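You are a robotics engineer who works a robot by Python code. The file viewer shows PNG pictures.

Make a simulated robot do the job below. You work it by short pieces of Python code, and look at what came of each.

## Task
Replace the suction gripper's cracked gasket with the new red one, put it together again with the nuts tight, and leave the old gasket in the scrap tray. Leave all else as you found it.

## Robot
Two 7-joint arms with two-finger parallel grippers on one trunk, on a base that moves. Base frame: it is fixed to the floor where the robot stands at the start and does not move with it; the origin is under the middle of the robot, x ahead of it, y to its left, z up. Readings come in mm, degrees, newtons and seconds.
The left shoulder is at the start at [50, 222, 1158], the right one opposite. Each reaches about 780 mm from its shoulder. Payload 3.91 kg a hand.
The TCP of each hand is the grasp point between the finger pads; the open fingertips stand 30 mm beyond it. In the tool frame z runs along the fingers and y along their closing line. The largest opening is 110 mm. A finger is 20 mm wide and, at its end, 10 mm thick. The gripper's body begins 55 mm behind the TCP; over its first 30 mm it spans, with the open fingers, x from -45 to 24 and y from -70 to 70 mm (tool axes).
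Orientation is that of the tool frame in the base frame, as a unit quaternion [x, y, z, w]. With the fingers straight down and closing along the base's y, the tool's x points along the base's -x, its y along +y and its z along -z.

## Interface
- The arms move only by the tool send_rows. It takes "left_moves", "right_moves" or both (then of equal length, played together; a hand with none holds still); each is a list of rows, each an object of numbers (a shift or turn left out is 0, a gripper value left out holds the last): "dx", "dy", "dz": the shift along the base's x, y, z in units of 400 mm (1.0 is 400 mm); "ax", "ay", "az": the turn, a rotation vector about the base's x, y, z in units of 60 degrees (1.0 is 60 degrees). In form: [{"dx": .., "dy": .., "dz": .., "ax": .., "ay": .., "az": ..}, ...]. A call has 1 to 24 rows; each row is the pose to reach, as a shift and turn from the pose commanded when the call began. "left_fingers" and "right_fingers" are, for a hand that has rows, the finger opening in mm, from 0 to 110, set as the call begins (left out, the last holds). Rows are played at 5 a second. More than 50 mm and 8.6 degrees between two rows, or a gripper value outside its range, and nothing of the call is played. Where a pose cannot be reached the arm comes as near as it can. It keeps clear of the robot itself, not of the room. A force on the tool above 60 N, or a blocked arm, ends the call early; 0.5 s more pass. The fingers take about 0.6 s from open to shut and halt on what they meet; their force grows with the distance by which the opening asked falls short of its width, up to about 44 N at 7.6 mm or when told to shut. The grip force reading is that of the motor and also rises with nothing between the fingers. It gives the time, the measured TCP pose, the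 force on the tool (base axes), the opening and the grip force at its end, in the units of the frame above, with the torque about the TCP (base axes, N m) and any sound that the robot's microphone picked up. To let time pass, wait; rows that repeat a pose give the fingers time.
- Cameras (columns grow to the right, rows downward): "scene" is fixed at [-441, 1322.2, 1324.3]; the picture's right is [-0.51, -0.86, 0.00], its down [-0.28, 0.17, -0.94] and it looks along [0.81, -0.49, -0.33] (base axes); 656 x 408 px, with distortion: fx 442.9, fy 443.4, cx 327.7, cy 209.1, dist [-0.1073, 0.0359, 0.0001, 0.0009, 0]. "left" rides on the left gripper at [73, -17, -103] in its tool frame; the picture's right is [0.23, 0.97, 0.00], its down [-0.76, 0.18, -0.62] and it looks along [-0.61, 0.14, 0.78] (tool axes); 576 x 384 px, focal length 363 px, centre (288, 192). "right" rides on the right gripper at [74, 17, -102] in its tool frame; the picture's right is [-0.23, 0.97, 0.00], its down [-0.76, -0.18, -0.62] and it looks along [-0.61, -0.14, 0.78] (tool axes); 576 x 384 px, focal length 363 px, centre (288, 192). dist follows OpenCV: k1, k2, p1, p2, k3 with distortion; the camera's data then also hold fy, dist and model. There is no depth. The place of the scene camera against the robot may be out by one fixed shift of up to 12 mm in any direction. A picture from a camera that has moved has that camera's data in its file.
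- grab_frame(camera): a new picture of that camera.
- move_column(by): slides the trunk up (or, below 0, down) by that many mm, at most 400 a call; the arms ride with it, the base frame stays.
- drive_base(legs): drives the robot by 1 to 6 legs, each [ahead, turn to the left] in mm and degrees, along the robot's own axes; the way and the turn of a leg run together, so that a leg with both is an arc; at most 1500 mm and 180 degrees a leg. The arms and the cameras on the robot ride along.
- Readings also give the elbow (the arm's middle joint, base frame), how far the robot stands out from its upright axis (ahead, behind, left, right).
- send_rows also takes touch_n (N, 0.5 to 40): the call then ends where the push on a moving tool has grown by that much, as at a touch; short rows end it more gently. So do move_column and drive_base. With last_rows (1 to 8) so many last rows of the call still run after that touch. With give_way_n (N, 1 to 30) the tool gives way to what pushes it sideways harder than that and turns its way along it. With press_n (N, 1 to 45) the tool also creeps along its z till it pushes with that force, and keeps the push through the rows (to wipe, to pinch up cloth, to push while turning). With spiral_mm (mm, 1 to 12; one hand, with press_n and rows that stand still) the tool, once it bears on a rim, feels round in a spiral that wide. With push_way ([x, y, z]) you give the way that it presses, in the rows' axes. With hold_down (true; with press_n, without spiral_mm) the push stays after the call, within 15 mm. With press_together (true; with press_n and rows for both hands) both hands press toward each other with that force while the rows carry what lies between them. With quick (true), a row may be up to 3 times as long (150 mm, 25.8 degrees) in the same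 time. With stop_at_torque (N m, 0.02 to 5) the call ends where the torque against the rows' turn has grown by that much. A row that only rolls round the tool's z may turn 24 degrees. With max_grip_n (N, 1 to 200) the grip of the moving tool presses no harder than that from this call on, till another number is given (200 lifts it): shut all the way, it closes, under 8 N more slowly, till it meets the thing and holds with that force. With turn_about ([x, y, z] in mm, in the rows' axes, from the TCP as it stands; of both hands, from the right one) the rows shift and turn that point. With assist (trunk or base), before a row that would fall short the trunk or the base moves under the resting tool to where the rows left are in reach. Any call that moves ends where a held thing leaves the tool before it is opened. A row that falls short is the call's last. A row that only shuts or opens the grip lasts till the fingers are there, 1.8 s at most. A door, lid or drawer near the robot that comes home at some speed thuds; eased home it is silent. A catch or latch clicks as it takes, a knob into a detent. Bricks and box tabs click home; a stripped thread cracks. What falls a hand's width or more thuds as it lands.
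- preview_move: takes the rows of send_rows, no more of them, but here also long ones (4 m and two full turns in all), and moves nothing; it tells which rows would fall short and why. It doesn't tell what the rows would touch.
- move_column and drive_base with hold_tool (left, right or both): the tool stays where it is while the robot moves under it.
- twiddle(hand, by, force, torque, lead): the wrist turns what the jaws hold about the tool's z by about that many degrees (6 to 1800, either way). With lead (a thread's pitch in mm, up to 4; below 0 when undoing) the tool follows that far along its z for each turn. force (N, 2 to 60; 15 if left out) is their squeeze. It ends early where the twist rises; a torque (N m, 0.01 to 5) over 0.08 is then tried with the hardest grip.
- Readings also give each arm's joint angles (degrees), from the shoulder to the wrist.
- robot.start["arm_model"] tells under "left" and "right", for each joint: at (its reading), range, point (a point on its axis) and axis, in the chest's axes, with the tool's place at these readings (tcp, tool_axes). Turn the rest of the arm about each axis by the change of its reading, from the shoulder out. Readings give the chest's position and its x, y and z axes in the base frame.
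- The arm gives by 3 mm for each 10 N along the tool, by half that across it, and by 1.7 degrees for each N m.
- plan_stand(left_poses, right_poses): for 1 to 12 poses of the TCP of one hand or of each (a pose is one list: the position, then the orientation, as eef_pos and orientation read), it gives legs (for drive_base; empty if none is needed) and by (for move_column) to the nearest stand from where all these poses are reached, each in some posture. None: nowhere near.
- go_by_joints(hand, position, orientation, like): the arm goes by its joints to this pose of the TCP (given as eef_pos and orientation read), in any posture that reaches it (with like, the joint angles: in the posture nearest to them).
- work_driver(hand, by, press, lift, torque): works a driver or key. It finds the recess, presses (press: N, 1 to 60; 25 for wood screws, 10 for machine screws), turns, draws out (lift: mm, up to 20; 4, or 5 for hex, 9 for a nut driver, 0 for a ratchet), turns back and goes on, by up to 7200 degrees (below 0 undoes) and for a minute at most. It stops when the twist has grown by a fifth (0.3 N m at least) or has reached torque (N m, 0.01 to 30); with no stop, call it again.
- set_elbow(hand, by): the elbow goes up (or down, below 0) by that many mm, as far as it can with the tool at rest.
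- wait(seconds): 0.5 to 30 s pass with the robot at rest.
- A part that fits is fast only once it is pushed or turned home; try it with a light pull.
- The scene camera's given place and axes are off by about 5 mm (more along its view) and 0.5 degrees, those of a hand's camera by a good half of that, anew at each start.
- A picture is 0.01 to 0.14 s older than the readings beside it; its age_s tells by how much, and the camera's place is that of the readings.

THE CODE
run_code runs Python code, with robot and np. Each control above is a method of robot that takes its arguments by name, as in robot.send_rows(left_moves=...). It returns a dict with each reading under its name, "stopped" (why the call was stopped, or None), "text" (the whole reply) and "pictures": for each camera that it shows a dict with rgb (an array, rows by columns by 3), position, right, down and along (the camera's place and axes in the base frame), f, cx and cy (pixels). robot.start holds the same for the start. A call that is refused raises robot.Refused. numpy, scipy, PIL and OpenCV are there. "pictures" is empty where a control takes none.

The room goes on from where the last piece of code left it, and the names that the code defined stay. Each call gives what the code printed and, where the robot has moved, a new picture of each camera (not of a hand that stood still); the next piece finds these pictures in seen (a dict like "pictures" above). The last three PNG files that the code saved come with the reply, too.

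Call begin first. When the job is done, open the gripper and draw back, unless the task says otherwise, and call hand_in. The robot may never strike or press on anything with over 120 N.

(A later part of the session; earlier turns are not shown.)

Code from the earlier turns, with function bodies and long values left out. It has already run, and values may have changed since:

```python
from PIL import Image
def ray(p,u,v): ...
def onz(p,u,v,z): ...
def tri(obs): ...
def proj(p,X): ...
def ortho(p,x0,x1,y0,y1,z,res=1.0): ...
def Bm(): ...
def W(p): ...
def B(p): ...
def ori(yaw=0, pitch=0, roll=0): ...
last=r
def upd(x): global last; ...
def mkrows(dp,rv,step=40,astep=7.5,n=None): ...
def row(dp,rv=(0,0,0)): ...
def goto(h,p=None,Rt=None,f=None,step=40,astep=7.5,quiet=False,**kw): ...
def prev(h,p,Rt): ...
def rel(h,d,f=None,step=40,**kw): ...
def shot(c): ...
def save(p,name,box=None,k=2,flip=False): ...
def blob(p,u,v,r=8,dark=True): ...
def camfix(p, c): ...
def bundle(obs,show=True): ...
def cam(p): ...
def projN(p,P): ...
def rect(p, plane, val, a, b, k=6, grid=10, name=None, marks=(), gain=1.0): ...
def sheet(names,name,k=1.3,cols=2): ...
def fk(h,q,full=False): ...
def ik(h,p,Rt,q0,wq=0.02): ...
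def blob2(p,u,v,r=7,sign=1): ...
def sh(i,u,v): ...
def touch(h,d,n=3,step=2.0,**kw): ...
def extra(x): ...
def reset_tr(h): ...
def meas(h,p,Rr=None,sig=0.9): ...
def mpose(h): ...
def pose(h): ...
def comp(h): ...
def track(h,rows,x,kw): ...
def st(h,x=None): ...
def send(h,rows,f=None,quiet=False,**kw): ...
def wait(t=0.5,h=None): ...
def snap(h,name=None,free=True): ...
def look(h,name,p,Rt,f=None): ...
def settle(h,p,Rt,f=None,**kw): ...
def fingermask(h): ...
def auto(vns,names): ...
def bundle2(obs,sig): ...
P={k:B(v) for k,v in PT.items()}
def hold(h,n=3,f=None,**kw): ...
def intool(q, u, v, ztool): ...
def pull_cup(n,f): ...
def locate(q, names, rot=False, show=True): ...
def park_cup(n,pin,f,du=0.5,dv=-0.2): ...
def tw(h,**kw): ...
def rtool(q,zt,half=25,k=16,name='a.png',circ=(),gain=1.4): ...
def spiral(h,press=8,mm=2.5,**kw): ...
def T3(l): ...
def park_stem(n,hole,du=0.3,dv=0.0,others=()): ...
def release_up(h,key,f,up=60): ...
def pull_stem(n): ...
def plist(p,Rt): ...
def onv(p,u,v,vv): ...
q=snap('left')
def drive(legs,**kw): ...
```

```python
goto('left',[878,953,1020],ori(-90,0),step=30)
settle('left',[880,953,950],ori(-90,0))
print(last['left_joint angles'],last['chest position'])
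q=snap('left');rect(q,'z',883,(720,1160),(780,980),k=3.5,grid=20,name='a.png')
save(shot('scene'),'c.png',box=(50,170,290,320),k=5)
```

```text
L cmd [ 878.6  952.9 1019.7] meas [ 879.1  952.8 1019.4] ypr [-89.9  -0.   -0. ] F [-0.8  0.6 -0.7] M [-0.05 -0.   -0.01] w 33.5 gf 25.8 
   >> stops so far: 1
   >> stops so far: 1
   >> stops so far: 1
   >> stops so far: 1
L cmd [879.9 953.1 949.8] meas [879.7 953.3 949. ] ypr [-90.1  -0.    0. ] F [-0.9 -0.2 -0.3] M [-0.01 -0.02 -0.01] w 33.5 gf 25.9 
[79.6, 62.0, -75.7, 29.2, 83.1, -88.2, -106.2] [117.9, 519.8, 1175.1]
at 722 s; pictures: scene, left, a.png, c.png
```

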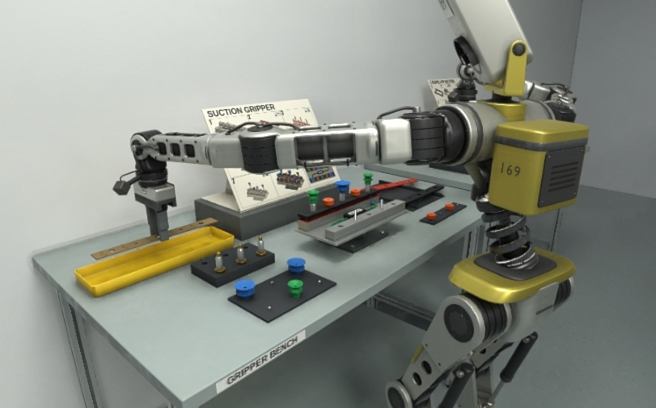

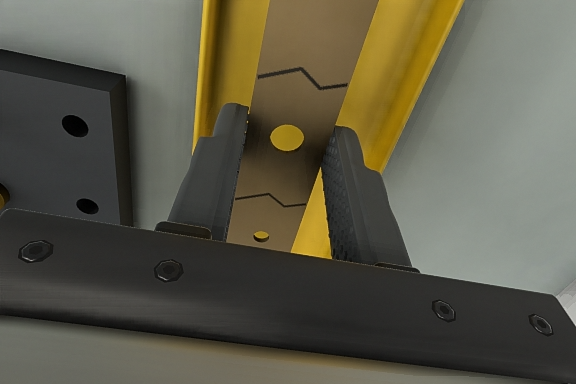

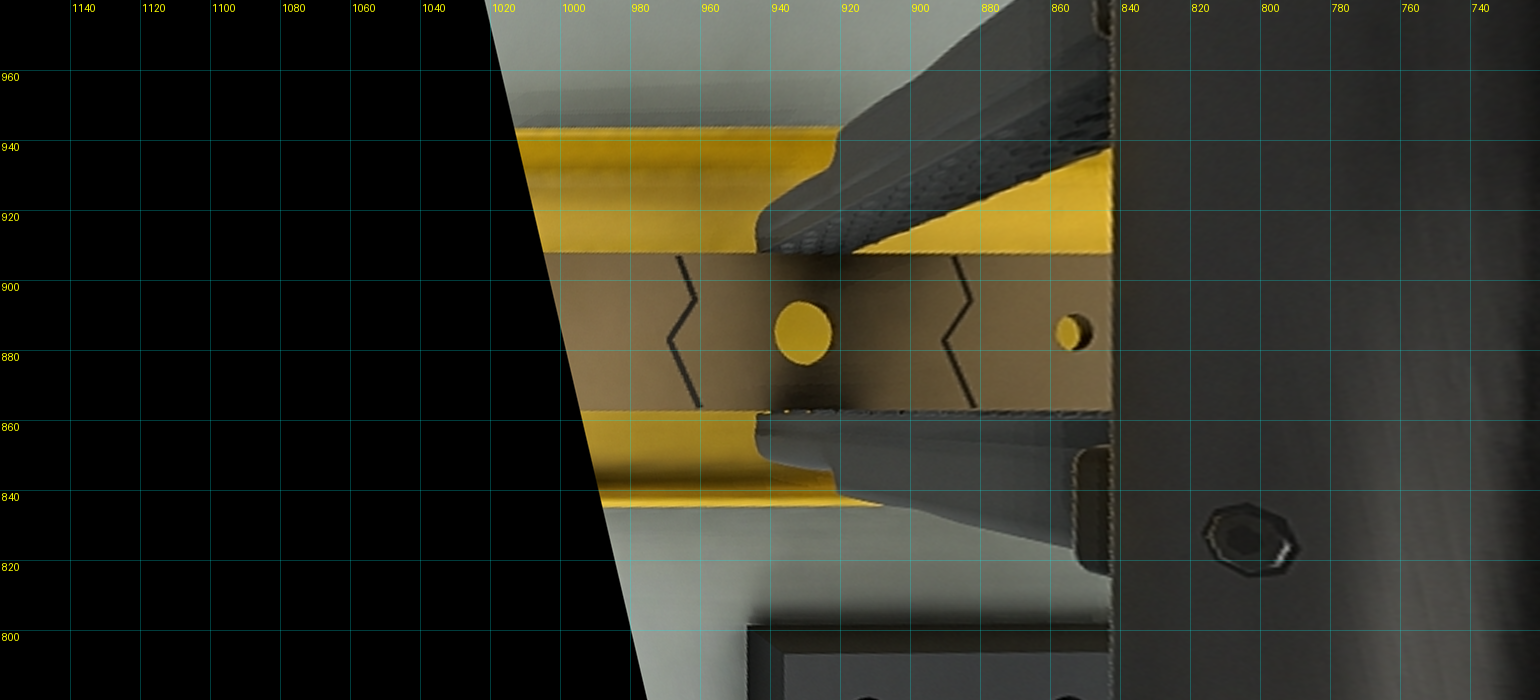

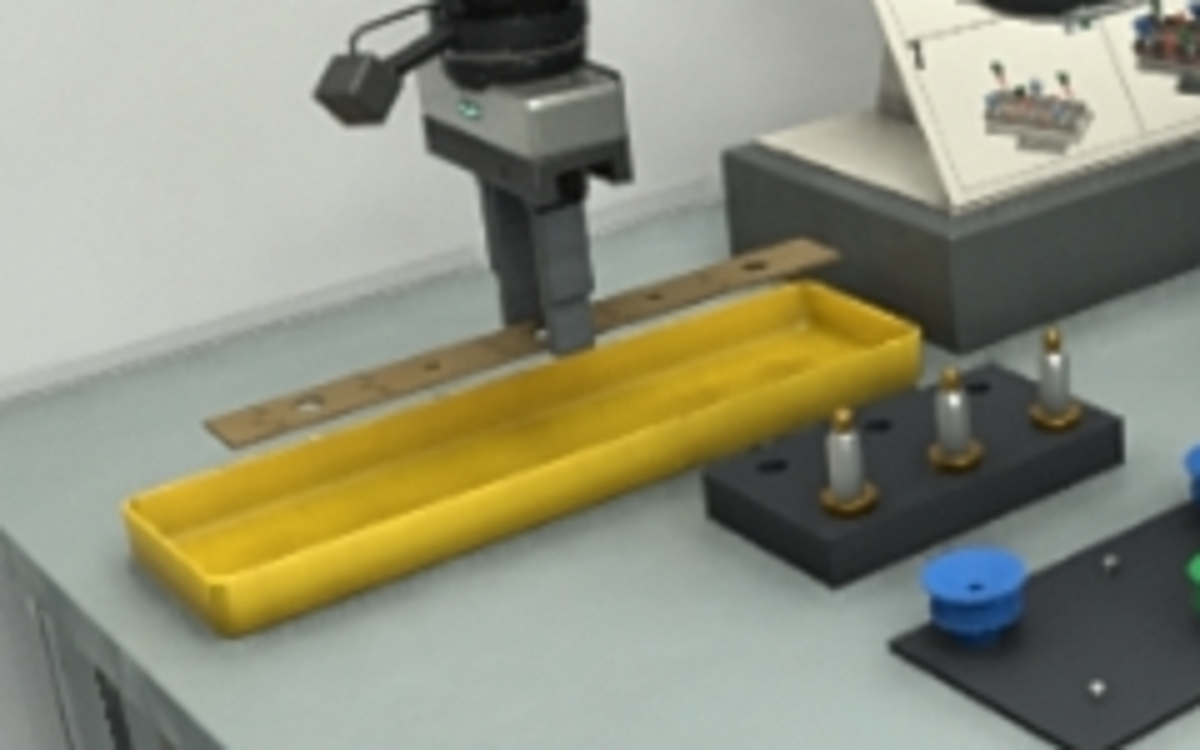

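```python
def extra(x):
    ls=[l for l in x['text'].split('\n') if not any(l.startswith(k) for k in ['clock','left_','right_','trunk travel','robot x','stands out','chest ','left joints allow','right joints allow','stops so far']) and l!=x['stopped']]
    if ls: print('   >>',' | '.join(ls))
x=rel('left',[4,0,0],quiet=True)
x=touch('left',[0,0,-45],4,3)
if not x['stopped']: x=touch('left',[0,0,-24],3,1.2)
print(last['left_joint angles'],last['chest position'])
```

```text
L cmd [883.6 953.1 905. ] meas [883.6 954.  906.8] ypr [-90.1  -0.   -0. ] F [ 0.4 -0.2  0.3] M [-0.04  0.01 -0.01] w 33.5 gf 25.4 
L cmd [881.1 954.3 885. ] meas [881.1 954.3 885. ] ypr [-90.3  -0.1  -0.1] F [ 0.7 -0.2 -0.4] M [-0.01  0.01  0.01] w 33.5 gf 25.8 
   >> left hand out of reach, approached as far as the arm can: row 17 (row 17: the arm is stretched; short by 3.0 mm and 0.0 degrees)
[74.2, 49.7, -69.4, 5.9, 80.5, -80.9, -117.8] [118.3, 522.7, 1174.9]
at 730 s; pictures: scene, left
```

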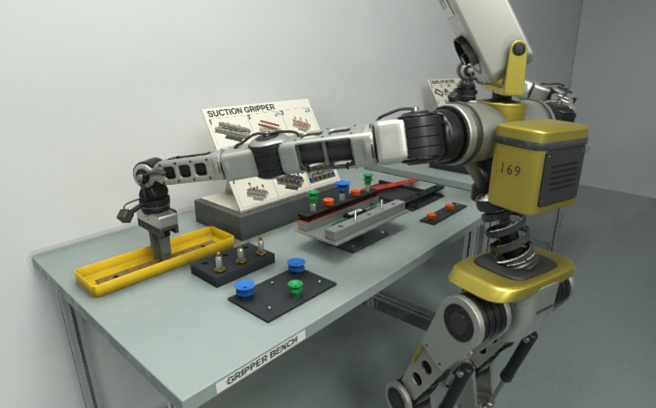

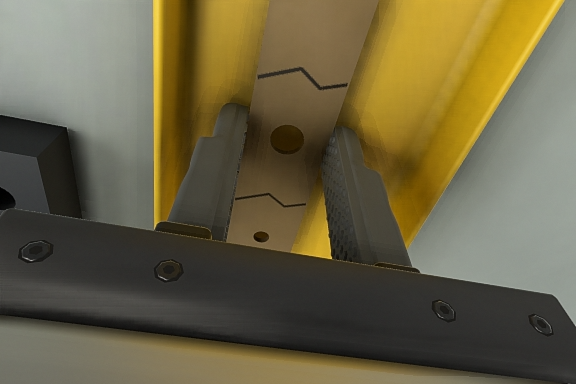

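```python
x=hold('left',4,40)
x=touch('left',[0,0,45],4,3)
goto('left',[820,953,1020],ori(-90,0),step=25)
look('left','t3',[780,953,1060],ori(-10,0),f=110)
save(shot('scene'),'c.png',box=(50,170,290,320),k=5)
```

```text
L cmd [881.1 954.3 885. ] meas [881.1 954.6 885.4] ypr [-90.3  -0.1  -0.1] F [-0.   0.5 -0.3] M [-0.01  0.04 -0.01] w 40.3 gf 0.0 
L cmd [881.3 952.2 930.5] meas [881.3 951.2 930.8] ypr [-90.3  -0.   -0. ] F [ 0.  -0.3 -0.3] M [-0.02  0.03  0.  ] w 40.3 gf 0.0 
L cmd [ 819.6  952.7 1021. ] meas [ 819.1  952.2 1022.5] ypr [-90.1  -0.1   0. ] F [-0.4 -0.5 -0.9] M [-0.02  0.05  0.  ] w 40.3 gf 0.0 
L cmd [ 780.1  953.2 1060.1] meas [ 780.7  953.5 1060. ] ypr [-9.9  0.2  0.1] F [ 0.  -0.2 -1. ] M [ 0.03 -0.03  0.  ] w 109.7 gf 0.0
at 739 s; pictures: scene, left, c.png
```

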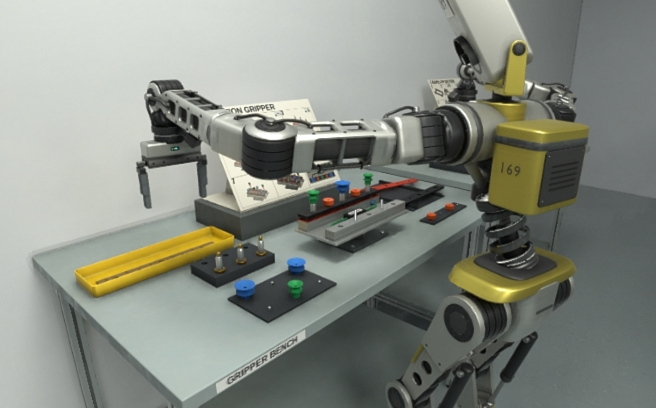

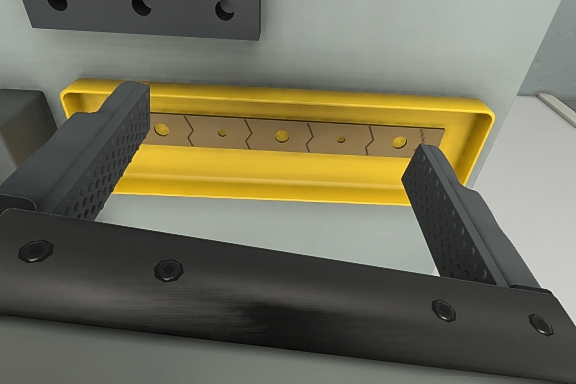

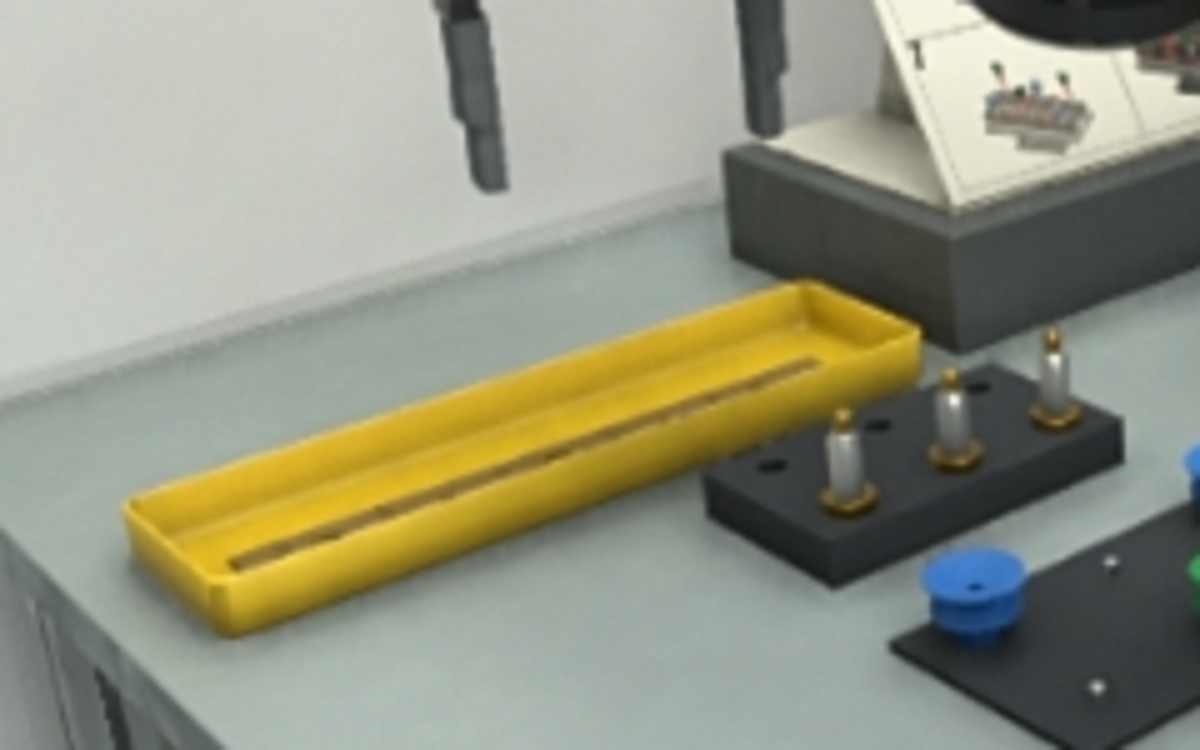

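```python
goto('left',[680,780,1110],ori(-15,0),quiet=True)
x=drive([[-25,0],[0,22]])
prev('right',[834,82,895],ori(-102.5,0))
```

```text
None [242.4 468.5   0. ] 4.600000000000001
L cmd [ 504.7  920.4 1110.7] meas [ 504.7  920.4 1110.7] ypr [ 7.3 -0.2 -0.2] F [-0.5  0.3  0.6] M [ 0.04 -0.03  0.01] w 109.7 gf 0.1 
R cmd [ 652.   227.5 1099.5] meas [ 652.   227.5 1099.5] ypr [-55.2   0.1   0. ] F [0.1 0.2 0.8] M [ 0.03  0.01 -0.02] w 49.8 gf 0.1 
every row is in reach
at 743 s; pictures: scene, right, left
```

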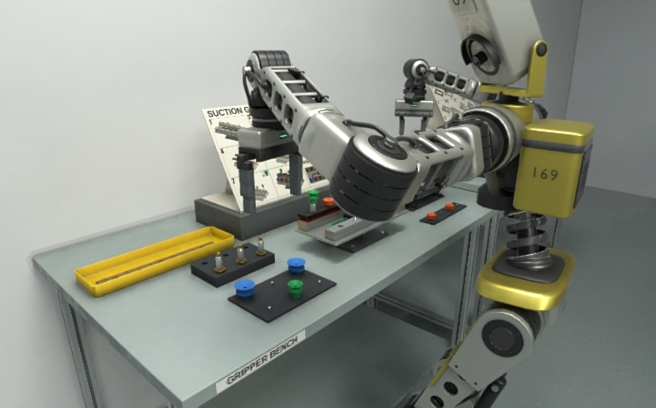

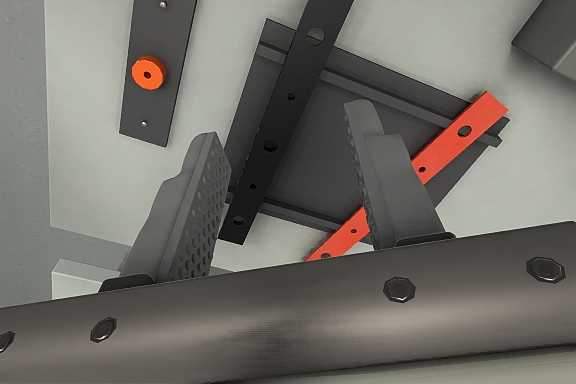

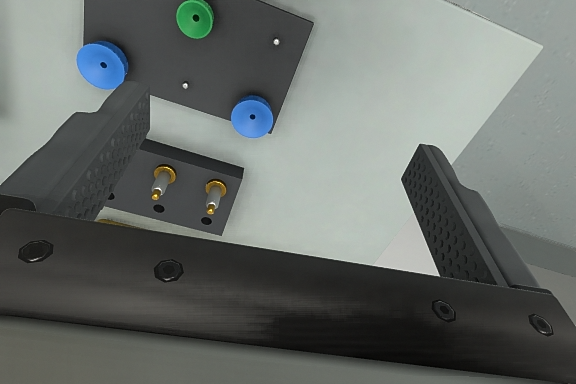

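```python
goto('right',[600,400,1080],ori(-70,0),quiet=True)
q=look('right','b1',[610,540,1070],ori(-90,0),f=110);locate(q,['F0','F1','F2'])
q=look('right','b2',[575,500,1075],ori(-10,0));locate(q,['F0','F1','F2','F3'])
mk=[(P[k][1],P[k][0],6 if k in('A0','A2','A4') else 3) for k in ('A0','A1','A2','A3','A4')]
a=rect('b1','z',933,(360,680),(565,625),k=5,marks=mk,gain=1.2);b=rect('b2','z',933,(360,680),(565,625),k=5,marks=mk,gain=1.2)
im=Image.new('RGB',(a.width,a.height*2));im.paste(a,(0,0));im.paste(b,(0,a.height));im.save('a.png')
goto('right',[650,300,1080],ori(-60,0),f=50,quiet=True)
goto('right',[834,82,1000],ori(-102.5,0),quiet=True)
settle('right',[834.5,82,935],ori(-102.5,0))
q=snap('right');rtool(q,B(q['tcp'])[2]-870.4,half=90,k=6,name='b.png',circ=(6.7,))
```

```text
R cmd [ 609.3  539.9 1068.6] meas [ 608.2  539.9 1067.2] ypr [-90.   -0.   -0.1] F [ 0.2 -0.4 -0.2] M [ 0.    0.   -0.03] w 109.9 gf 0.1 
true tcp [ 606.1  549.2 1081.2] shift [-3.1  9.3 12.6] ['F0', 'F1', 'F2'] [ 4.1  1.5 -2.5 -1.3 -0.1  0. ]
R cmd [ 576.   499.4 1075.7] meas [ 576.7  498.6 1076.3] ypr [-10.   -0.1   0.1] F [0.1 0.2 0.5] M [ 0.01 -0.    0.  ] w 109.9 gf 0.1 
true tcp [ 578.8  497.9 1073.7] shift [ 2.8 -1.5 -1.9] ['F0', 'F1', 'F2', 'F3'] [-1.8 -9.5  0.7  0.2  2.1  0.5 -0.9  0.4]
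R cmd [834.6  81.8 935.2] meas [835.1  80.8 936.2] ypr [-102.5    0.    -0. ] F [ 0.8 -0.   0.1] M [ 0.02 -0.01 -0.02] w 49.9 gf 0.1
at 755 s; pictures: scene, right, a.png, b.png
```

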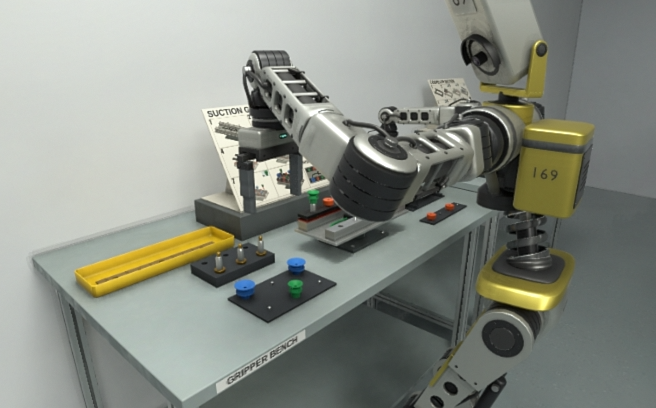

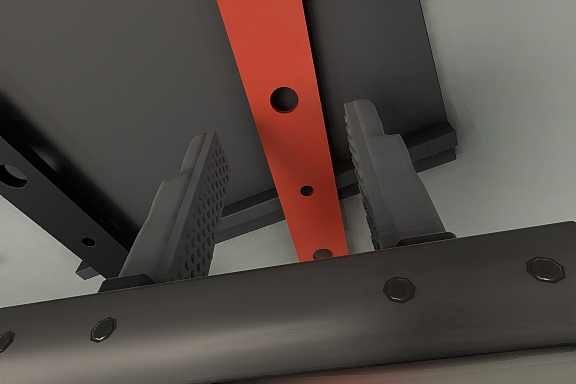

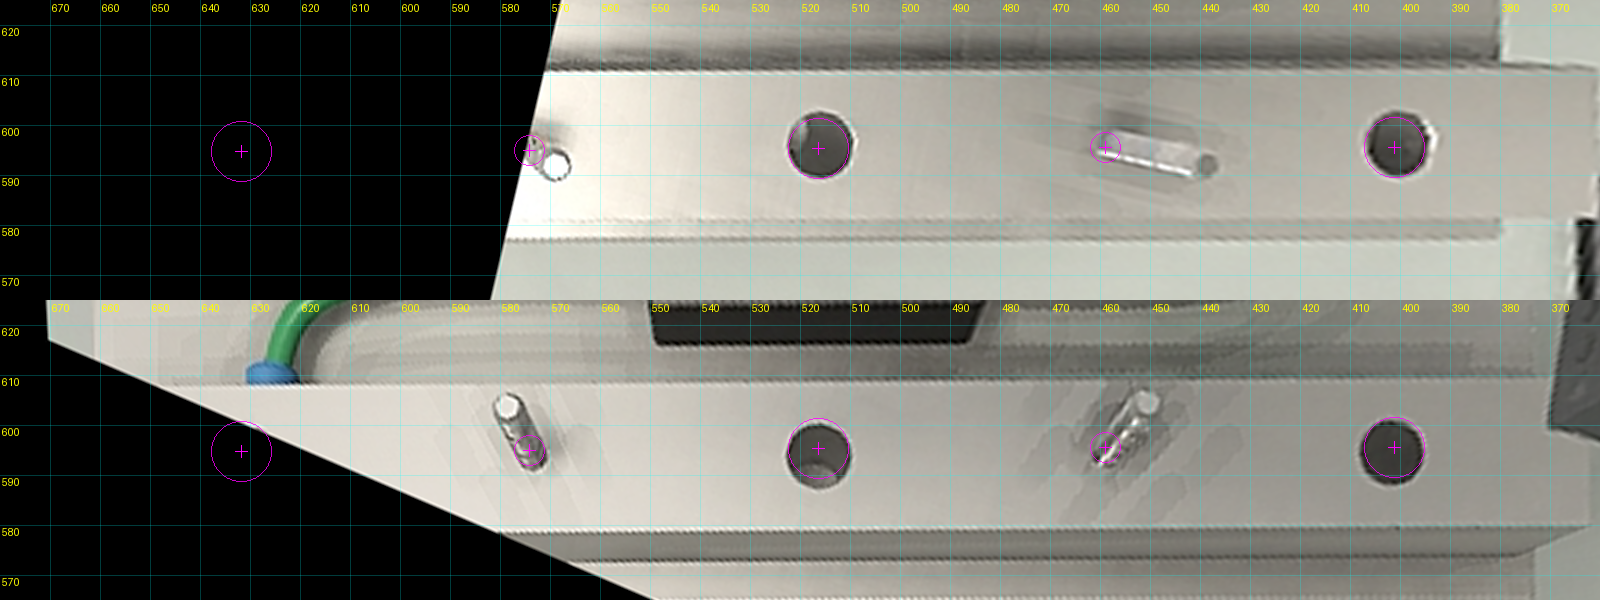

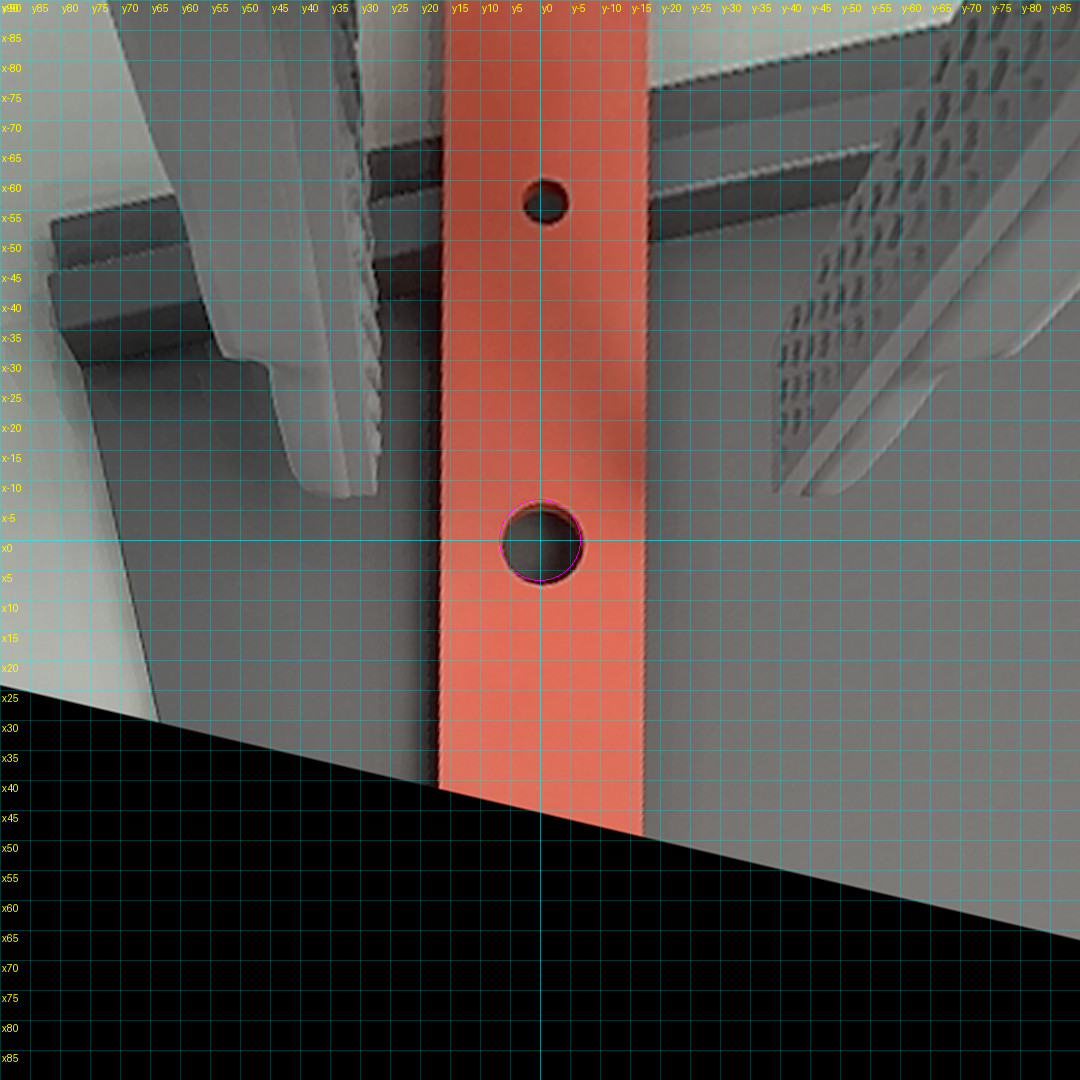

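```python
settle('right',[834.3,82.3,930],ori(-102.9,0),f=44)
x=touch('right',[0,0,-36],4,3)
x=hold('right',6,0,max_grip_n=20)
x=touch('right',[0,0,20],5,2)
x=rel('right',[0,0,60],step=20)
q=snap('right','ng1');rtool(q,23.6,half=70,k=8,name='a.png',circ=(6.7,))
```

```text
R cmd [834.2  82.2 930.1] meas [833.4  81.7 931.1] ypr [-102.9    0.     0. ] F [-0.7 -0.2  0. ] M [ 0.01 -0.    0.  ] w 43.9 gf 0.1 
R cmd [834.3  82.2 894.2] meas [835.5  82.  894.7] ypr [-102.9    0.     0. ] F [ 0.5  0.6 -0.4] M [-0.02 -0.02 -0.02] w 43.9 gf 0.1 
R cmd [834.3  82.2 894.2] meas [835.6  82.  894.6] ypr [-102.9    0.     0. ] F [ 1.3 -0.1  0.1] M [-0.01 -0.03  0.01] w 33.6 gf 17.7 
R cmd [834.5  82.2 914.1] meas [836.2  81.7 913.2] ypr [-102.9    0.1    0. ] F [0.7 0.2 0. ] M [-0.01  0.   -0.05] w 33.6 gf 17.4 
R cmd [834.5  82.1 974.2] meas [834.1  81.5 975.6] ypr [-102.8    0.1    0. ] F [-0.3 -0.2  0.7] M [-0.01 -0.01  0.  ] w 33.6 gf 17.9
at 765 s; pictures: scene, right, a.png
```

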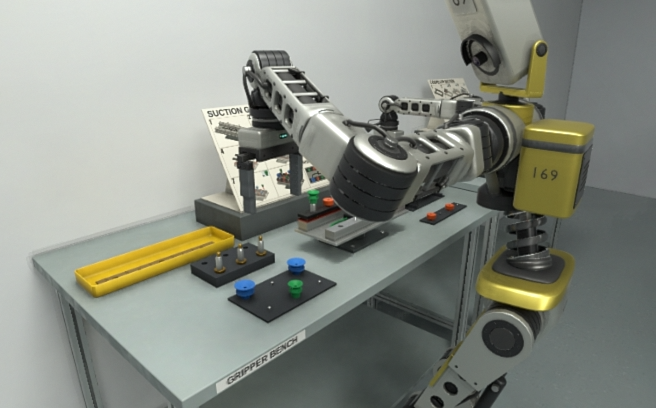

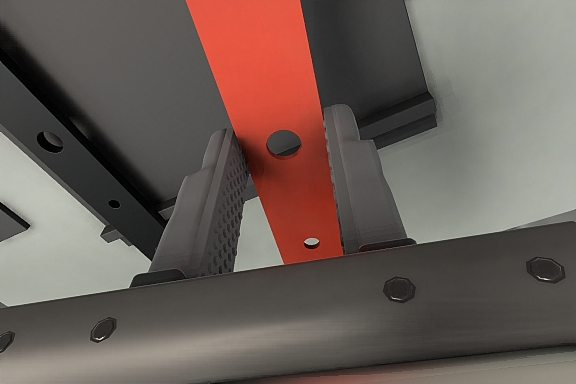

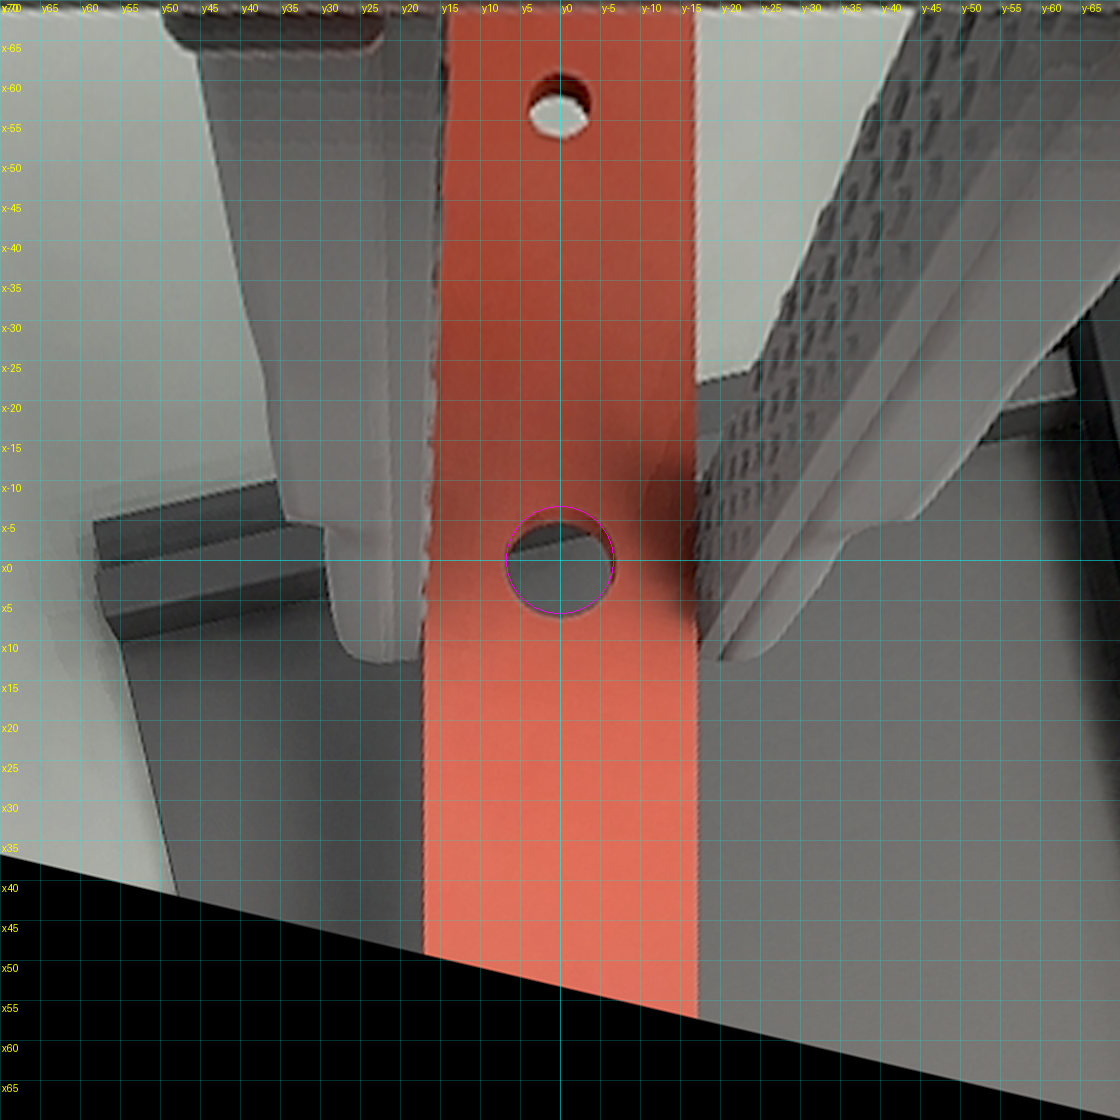

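```python
goto('right',[720,150,1070],ori(-95,0),step=30,quiet=True)
goto('left',[600,860,1110],ori(0,0),quiet=True)
x=drive([[-60,-4.6]])
goto('right',[600,300,1070],ori(-90,0),step=30,quiet=True);snap('right')
goto('right',[595.3,516.4,1060],ori(-89.8,0),step=30,quiet=True);snap('right')
settle('right',[595.3,516.4,1020],ori(-89.8,0))
settle('right',[595.3,516.4,992],ori(-89.8,0))
q=snap('right','ng2');rtool(q,23.6,half=70,k=8,name='a.png',circ=(6.7,))
goto('left',[540,740,1060],ori(-55,15),quiet=True)
ql=look('left','w3',[525,665,1000],ori(-50,30));save(ql,'b.png',box=(0,0,576,290),k=2.5,flip=True)
```

```text
None [180.7 463.6   0. ] 0.6000000000000014
L cmd [ 569.8  828.  1110.4] meas [ 569.8  828.  1110.4] ypr [-4.6 -0.1  0. ] F [-0.2  0.2  0.1] M [-0.02 -0.02 -0.01] w 109.7 gf 0.1 
R cmd [ 633.1  111.4 1069.8] meas [ 633.1  111.4 1069.8] ypr [-99.5   0.    0.2] F [0.3 0.5 0. ] M [ 0.01 -0.04  0.  ] w 33.6 gf 17.8 
R cmd [ 595.1  516.4 1019.9] meas [ 594.1  516.7 1019.2] ypr [-89.8  -0.   -0. ] F [ 0.  -0.2 -0.3] M [ 0.01 -0.04  0.01] w 33.6 gf 17.7 
R cmd [595.3 516.5 992. ] meas [595.4 517.8 992.1] ypr [-89.8  -0.    0. ] F [-0.2  0.1 -0.6] M [0.   0.   0.05] w 33.6 gf 17.7 
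L cmd [ 525.4  666.  1000.7] meas [ 525.2  666.9 1000.8] ypr [-50.1  30.    0. ] F [ 0.   0.  -0.6] M [-0.01 -0.02  0.  ] w 109.7 gf 0.1
at 779 s; pictures: scene, right, left, a.png, b.png
```

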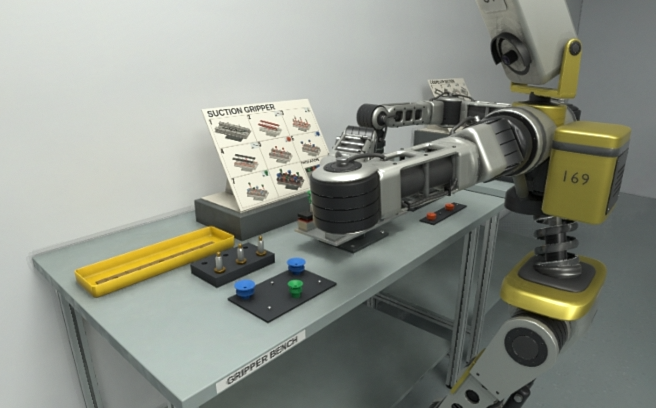

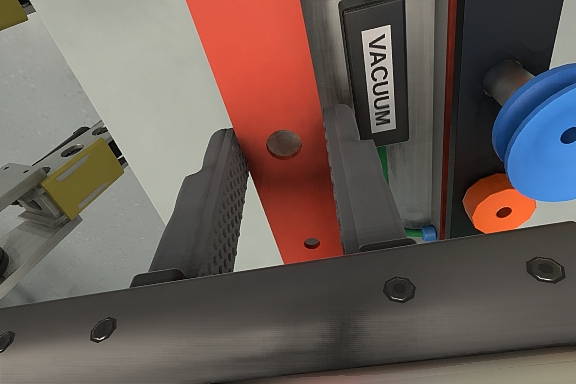

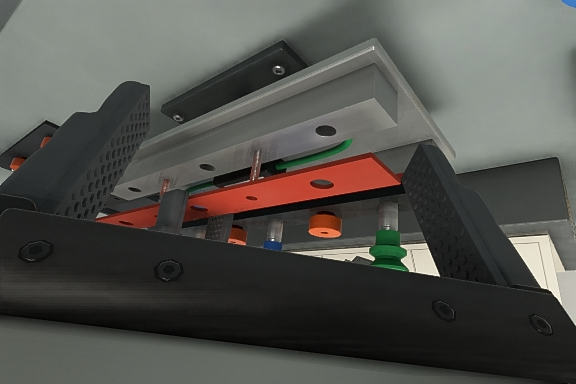

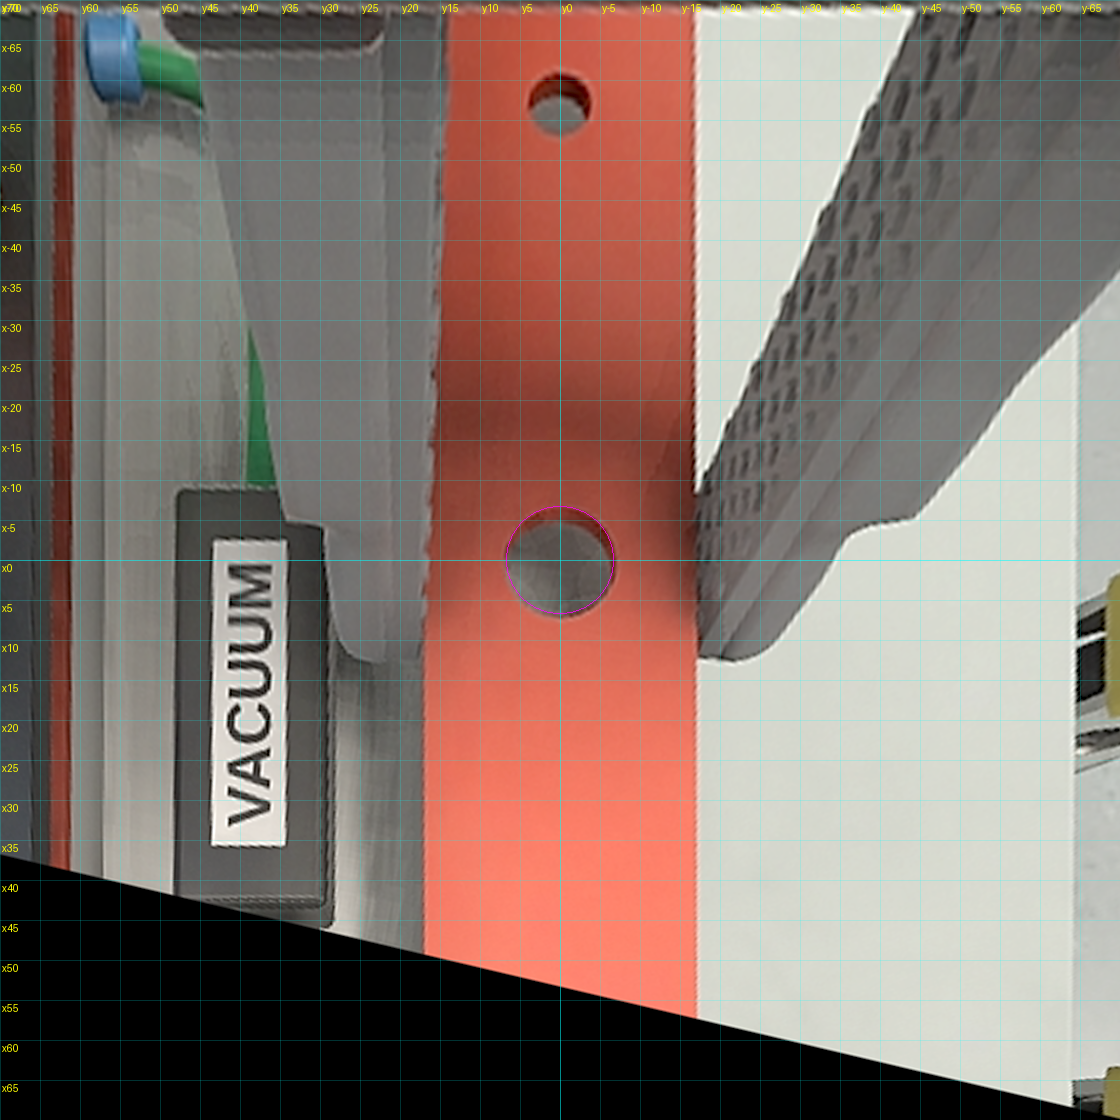

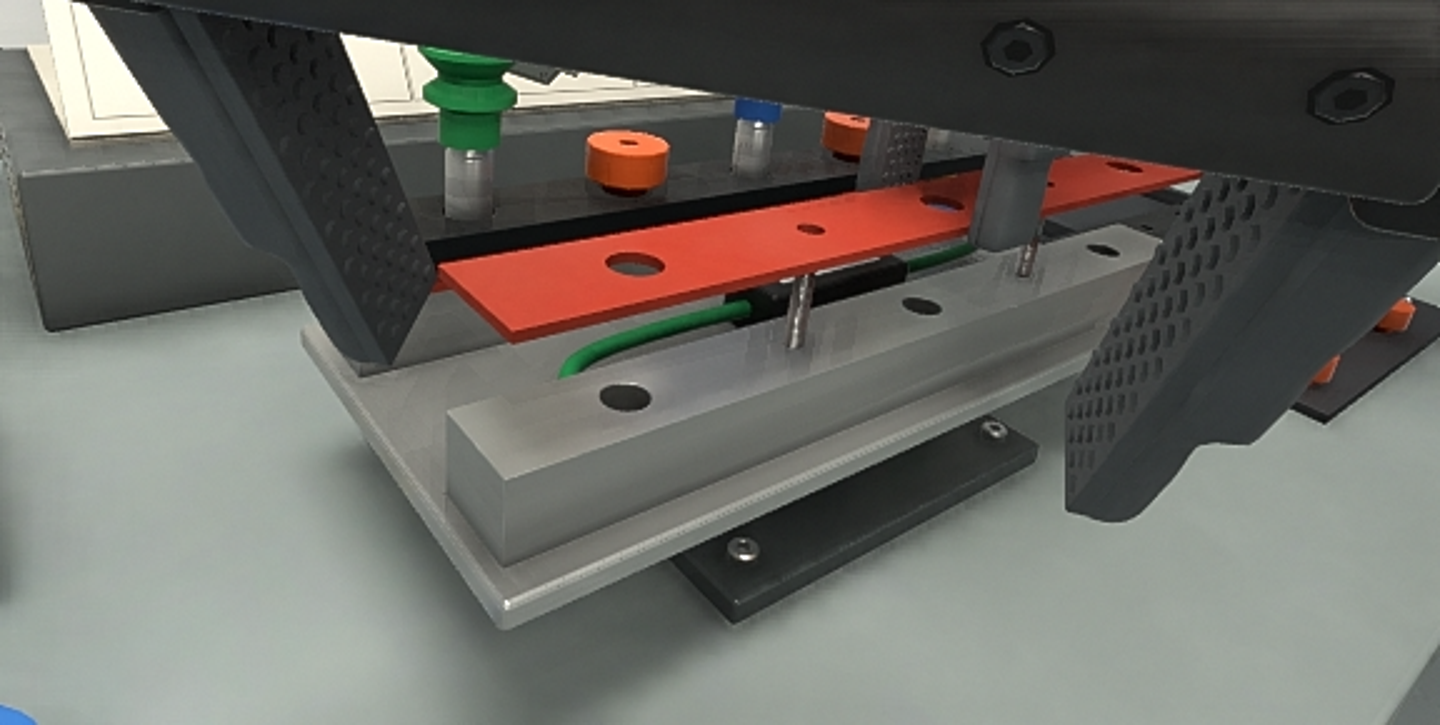

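```python
x=touch('right',[0,0,-12],2.5,0.8)
if not x['stopped']: x=touch('right',[0,0,-23],4,1.2)
wait(0.5,'right')
q=snap('right');rtool(q,23.6,half=70,k=8,name='a.png',circ=(6.7,))
ql=snap('left');save(ql,'b.png',box=(0,0,576,290),k=2.5,flip=True)
```

```text
R cmd [595.3 516.4 980.2] meas [594.9 515.  981.7] ypr [-89.7  -0.    0. ] F [-1.4 -0.6 -0.9] M [-0.01  0.01  0.01] w 33.6 gf 18.3 
R cmd [595.5 516.3 959.9] meas [596.7 515.3 959.9] ypr [-89.7  -0.    0. ] F [-0.3  1.1 -0.7] M [-0.1   0.01 -0.02] w 33.6 gf 17.7 STOP: stopped in row 20 (right hand): the force on the tool changed by as much as was asked; the commanded pose now 
R cmd [595.5 516.3 959.9] meas [596.7 515.3 959.9] ypr [-89.7  -0.    0. ] F [-0.4  0.   0.9] M [-0.08 -0.02 -0.04] w 33.6 gf 17.6
at 788 s; pictures: scene, right, a.png, b.png
```

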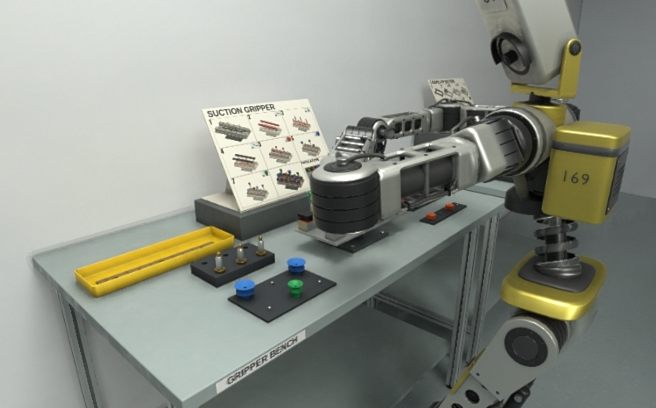

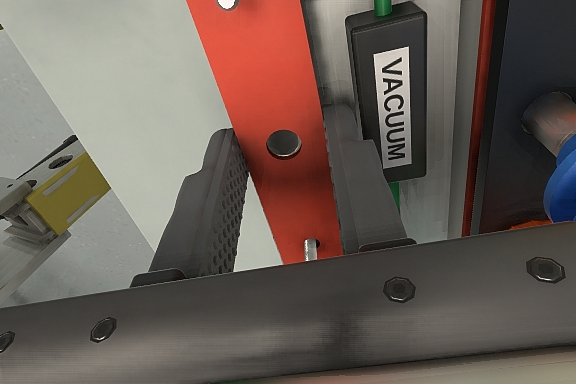

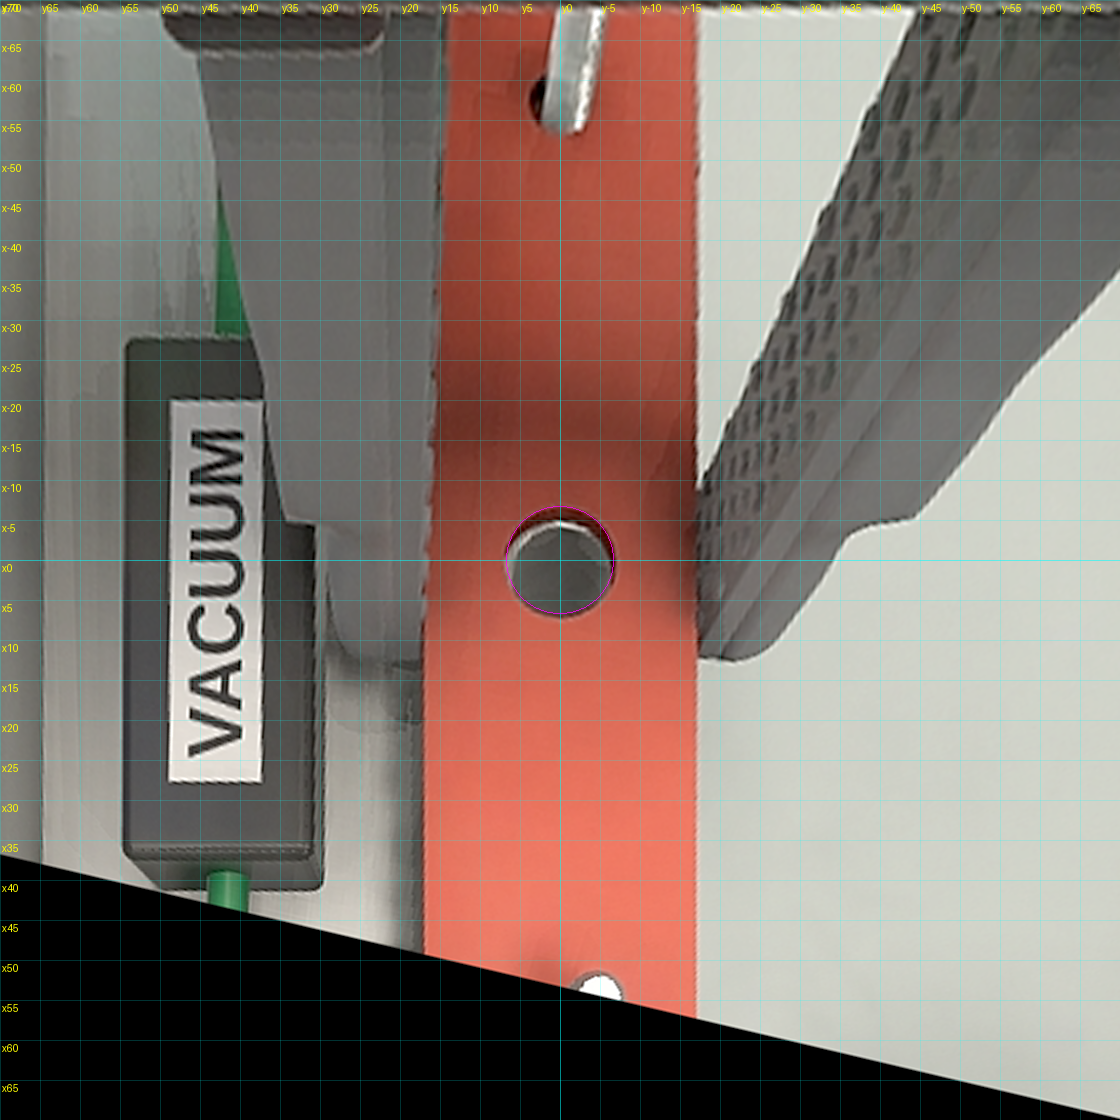

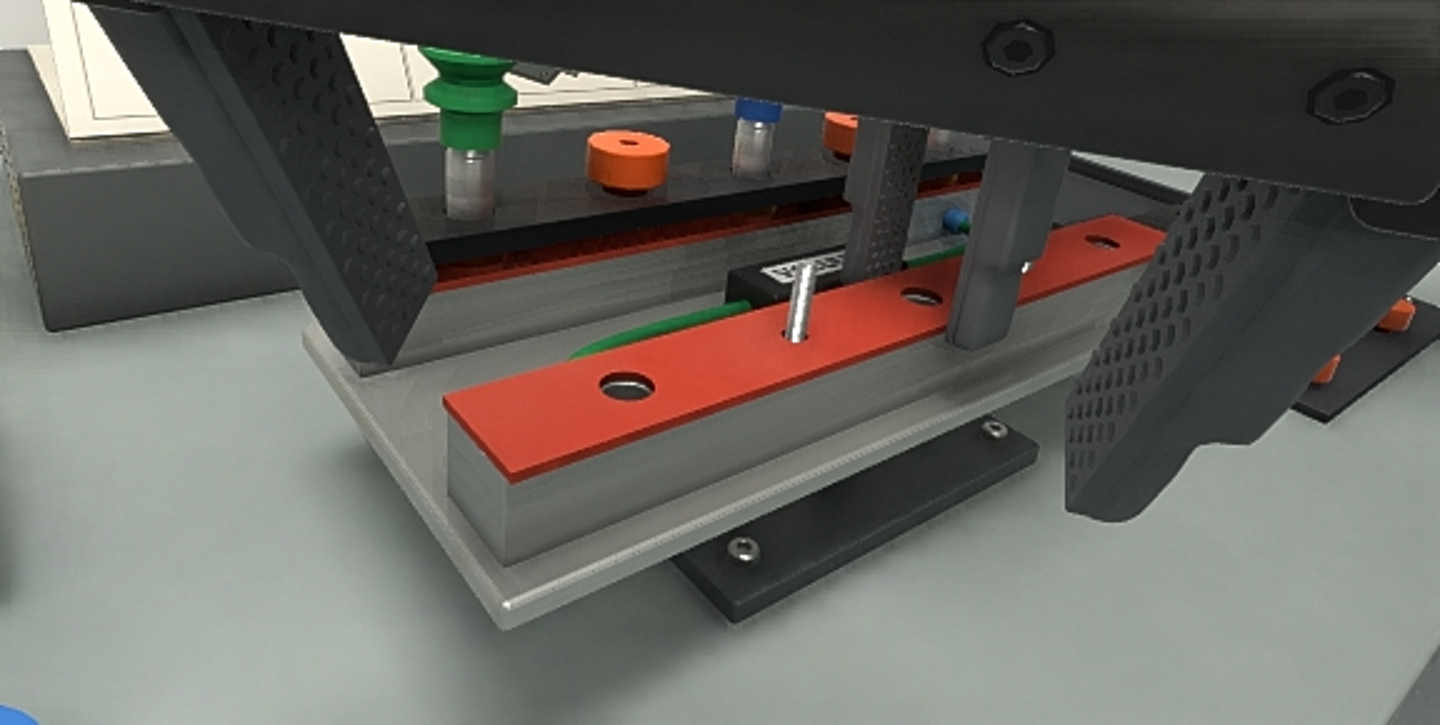

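```python
x=rel('right',[-0.5,0,0.2]);wait(0.5)
q=snap('right');a=rtool(q,23.6,half=70,k=8,name=None,circ=(6.7,));a.crop((400,0,720,700)).save('a.png')
x=hold('right',3,42)
x=touch('right',[0,0,40],5,3)
x=rel('right',[0,0,60],step=20)
goto('right',[600,250,1080],ori(-90,0),quiet=True)
goto('left',[540,700,1060],ori(-30,10),quiet=True)
ql=look('left','c1',[575,600,1070],ori(0,0))
ql=look('left','c2',[575,440,1070],ori(0,0))
a=rect('c1','z',936,(360,680),(565,625),k=5,marks=mk,gain=1.2);b=rect('c2','z',936,(360,680),(565,625),k=5,marks=mk,gain=1.2)
im=Image.new('RGB',(a.width,a.height*2));im.paste(a,(0,0));im.paste(b,(0,a.height));im.save('b.png')
```

```text
R cmd [595.  516.4 960.5] meas [596.7 515.3 959.9] ypr [-89.7  -0.1   0. ] F [-0.2  1.   0.2] M [-0.06  0.04 -0.03] w 33.6 gf 18.0 
R cmd [595.  516.4 960.5] meas [596.7 515.3 959.9] ypr [-89.7  -0.1   0. ] F [ 0.4  0.1 -0.4] M [ 0.   -0.03  0.02] w 41.7 gf 0.1 
R cmd [ 594.9  516.4 1000.5] meas [ 593.8  516.4 1000.6] ypr [-89.6  -0.1   0. ] F [-0.2  0.2  0.4] M [-0.03  0.01  0.03] w 41.7 gf 0.1 
R cmd [ 594.8  516.4 1060.3] meas [ 593.4  517.  1059.7] ypr [-89.6  -0.1   0. ] F [ 1.2  1.  -0.1] M [ 0.02 -0.03  0.  ] w 41.7 gf 0.2 
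L cmd [ 575.   601.  1069.7] meas [ 576.5  603.  1068.7] ypr [0.  0.1 0. ] F [ 0.1 -0.3 -0.9] M [-0.01 -0.01 -0.01] w 109.7 gf 0.0 
L cmd [ 574.7  440.4 1070.2] meas [ 574.4  441.  1069.9] ypr [0.  0.1 0. ] F [-0.2 -0.   0. ] M [ 0.03 -0.01 -0.02] w 109.7 gf 0.0
at 802 s; pictures: scene, right, left, a.png, b.png
```

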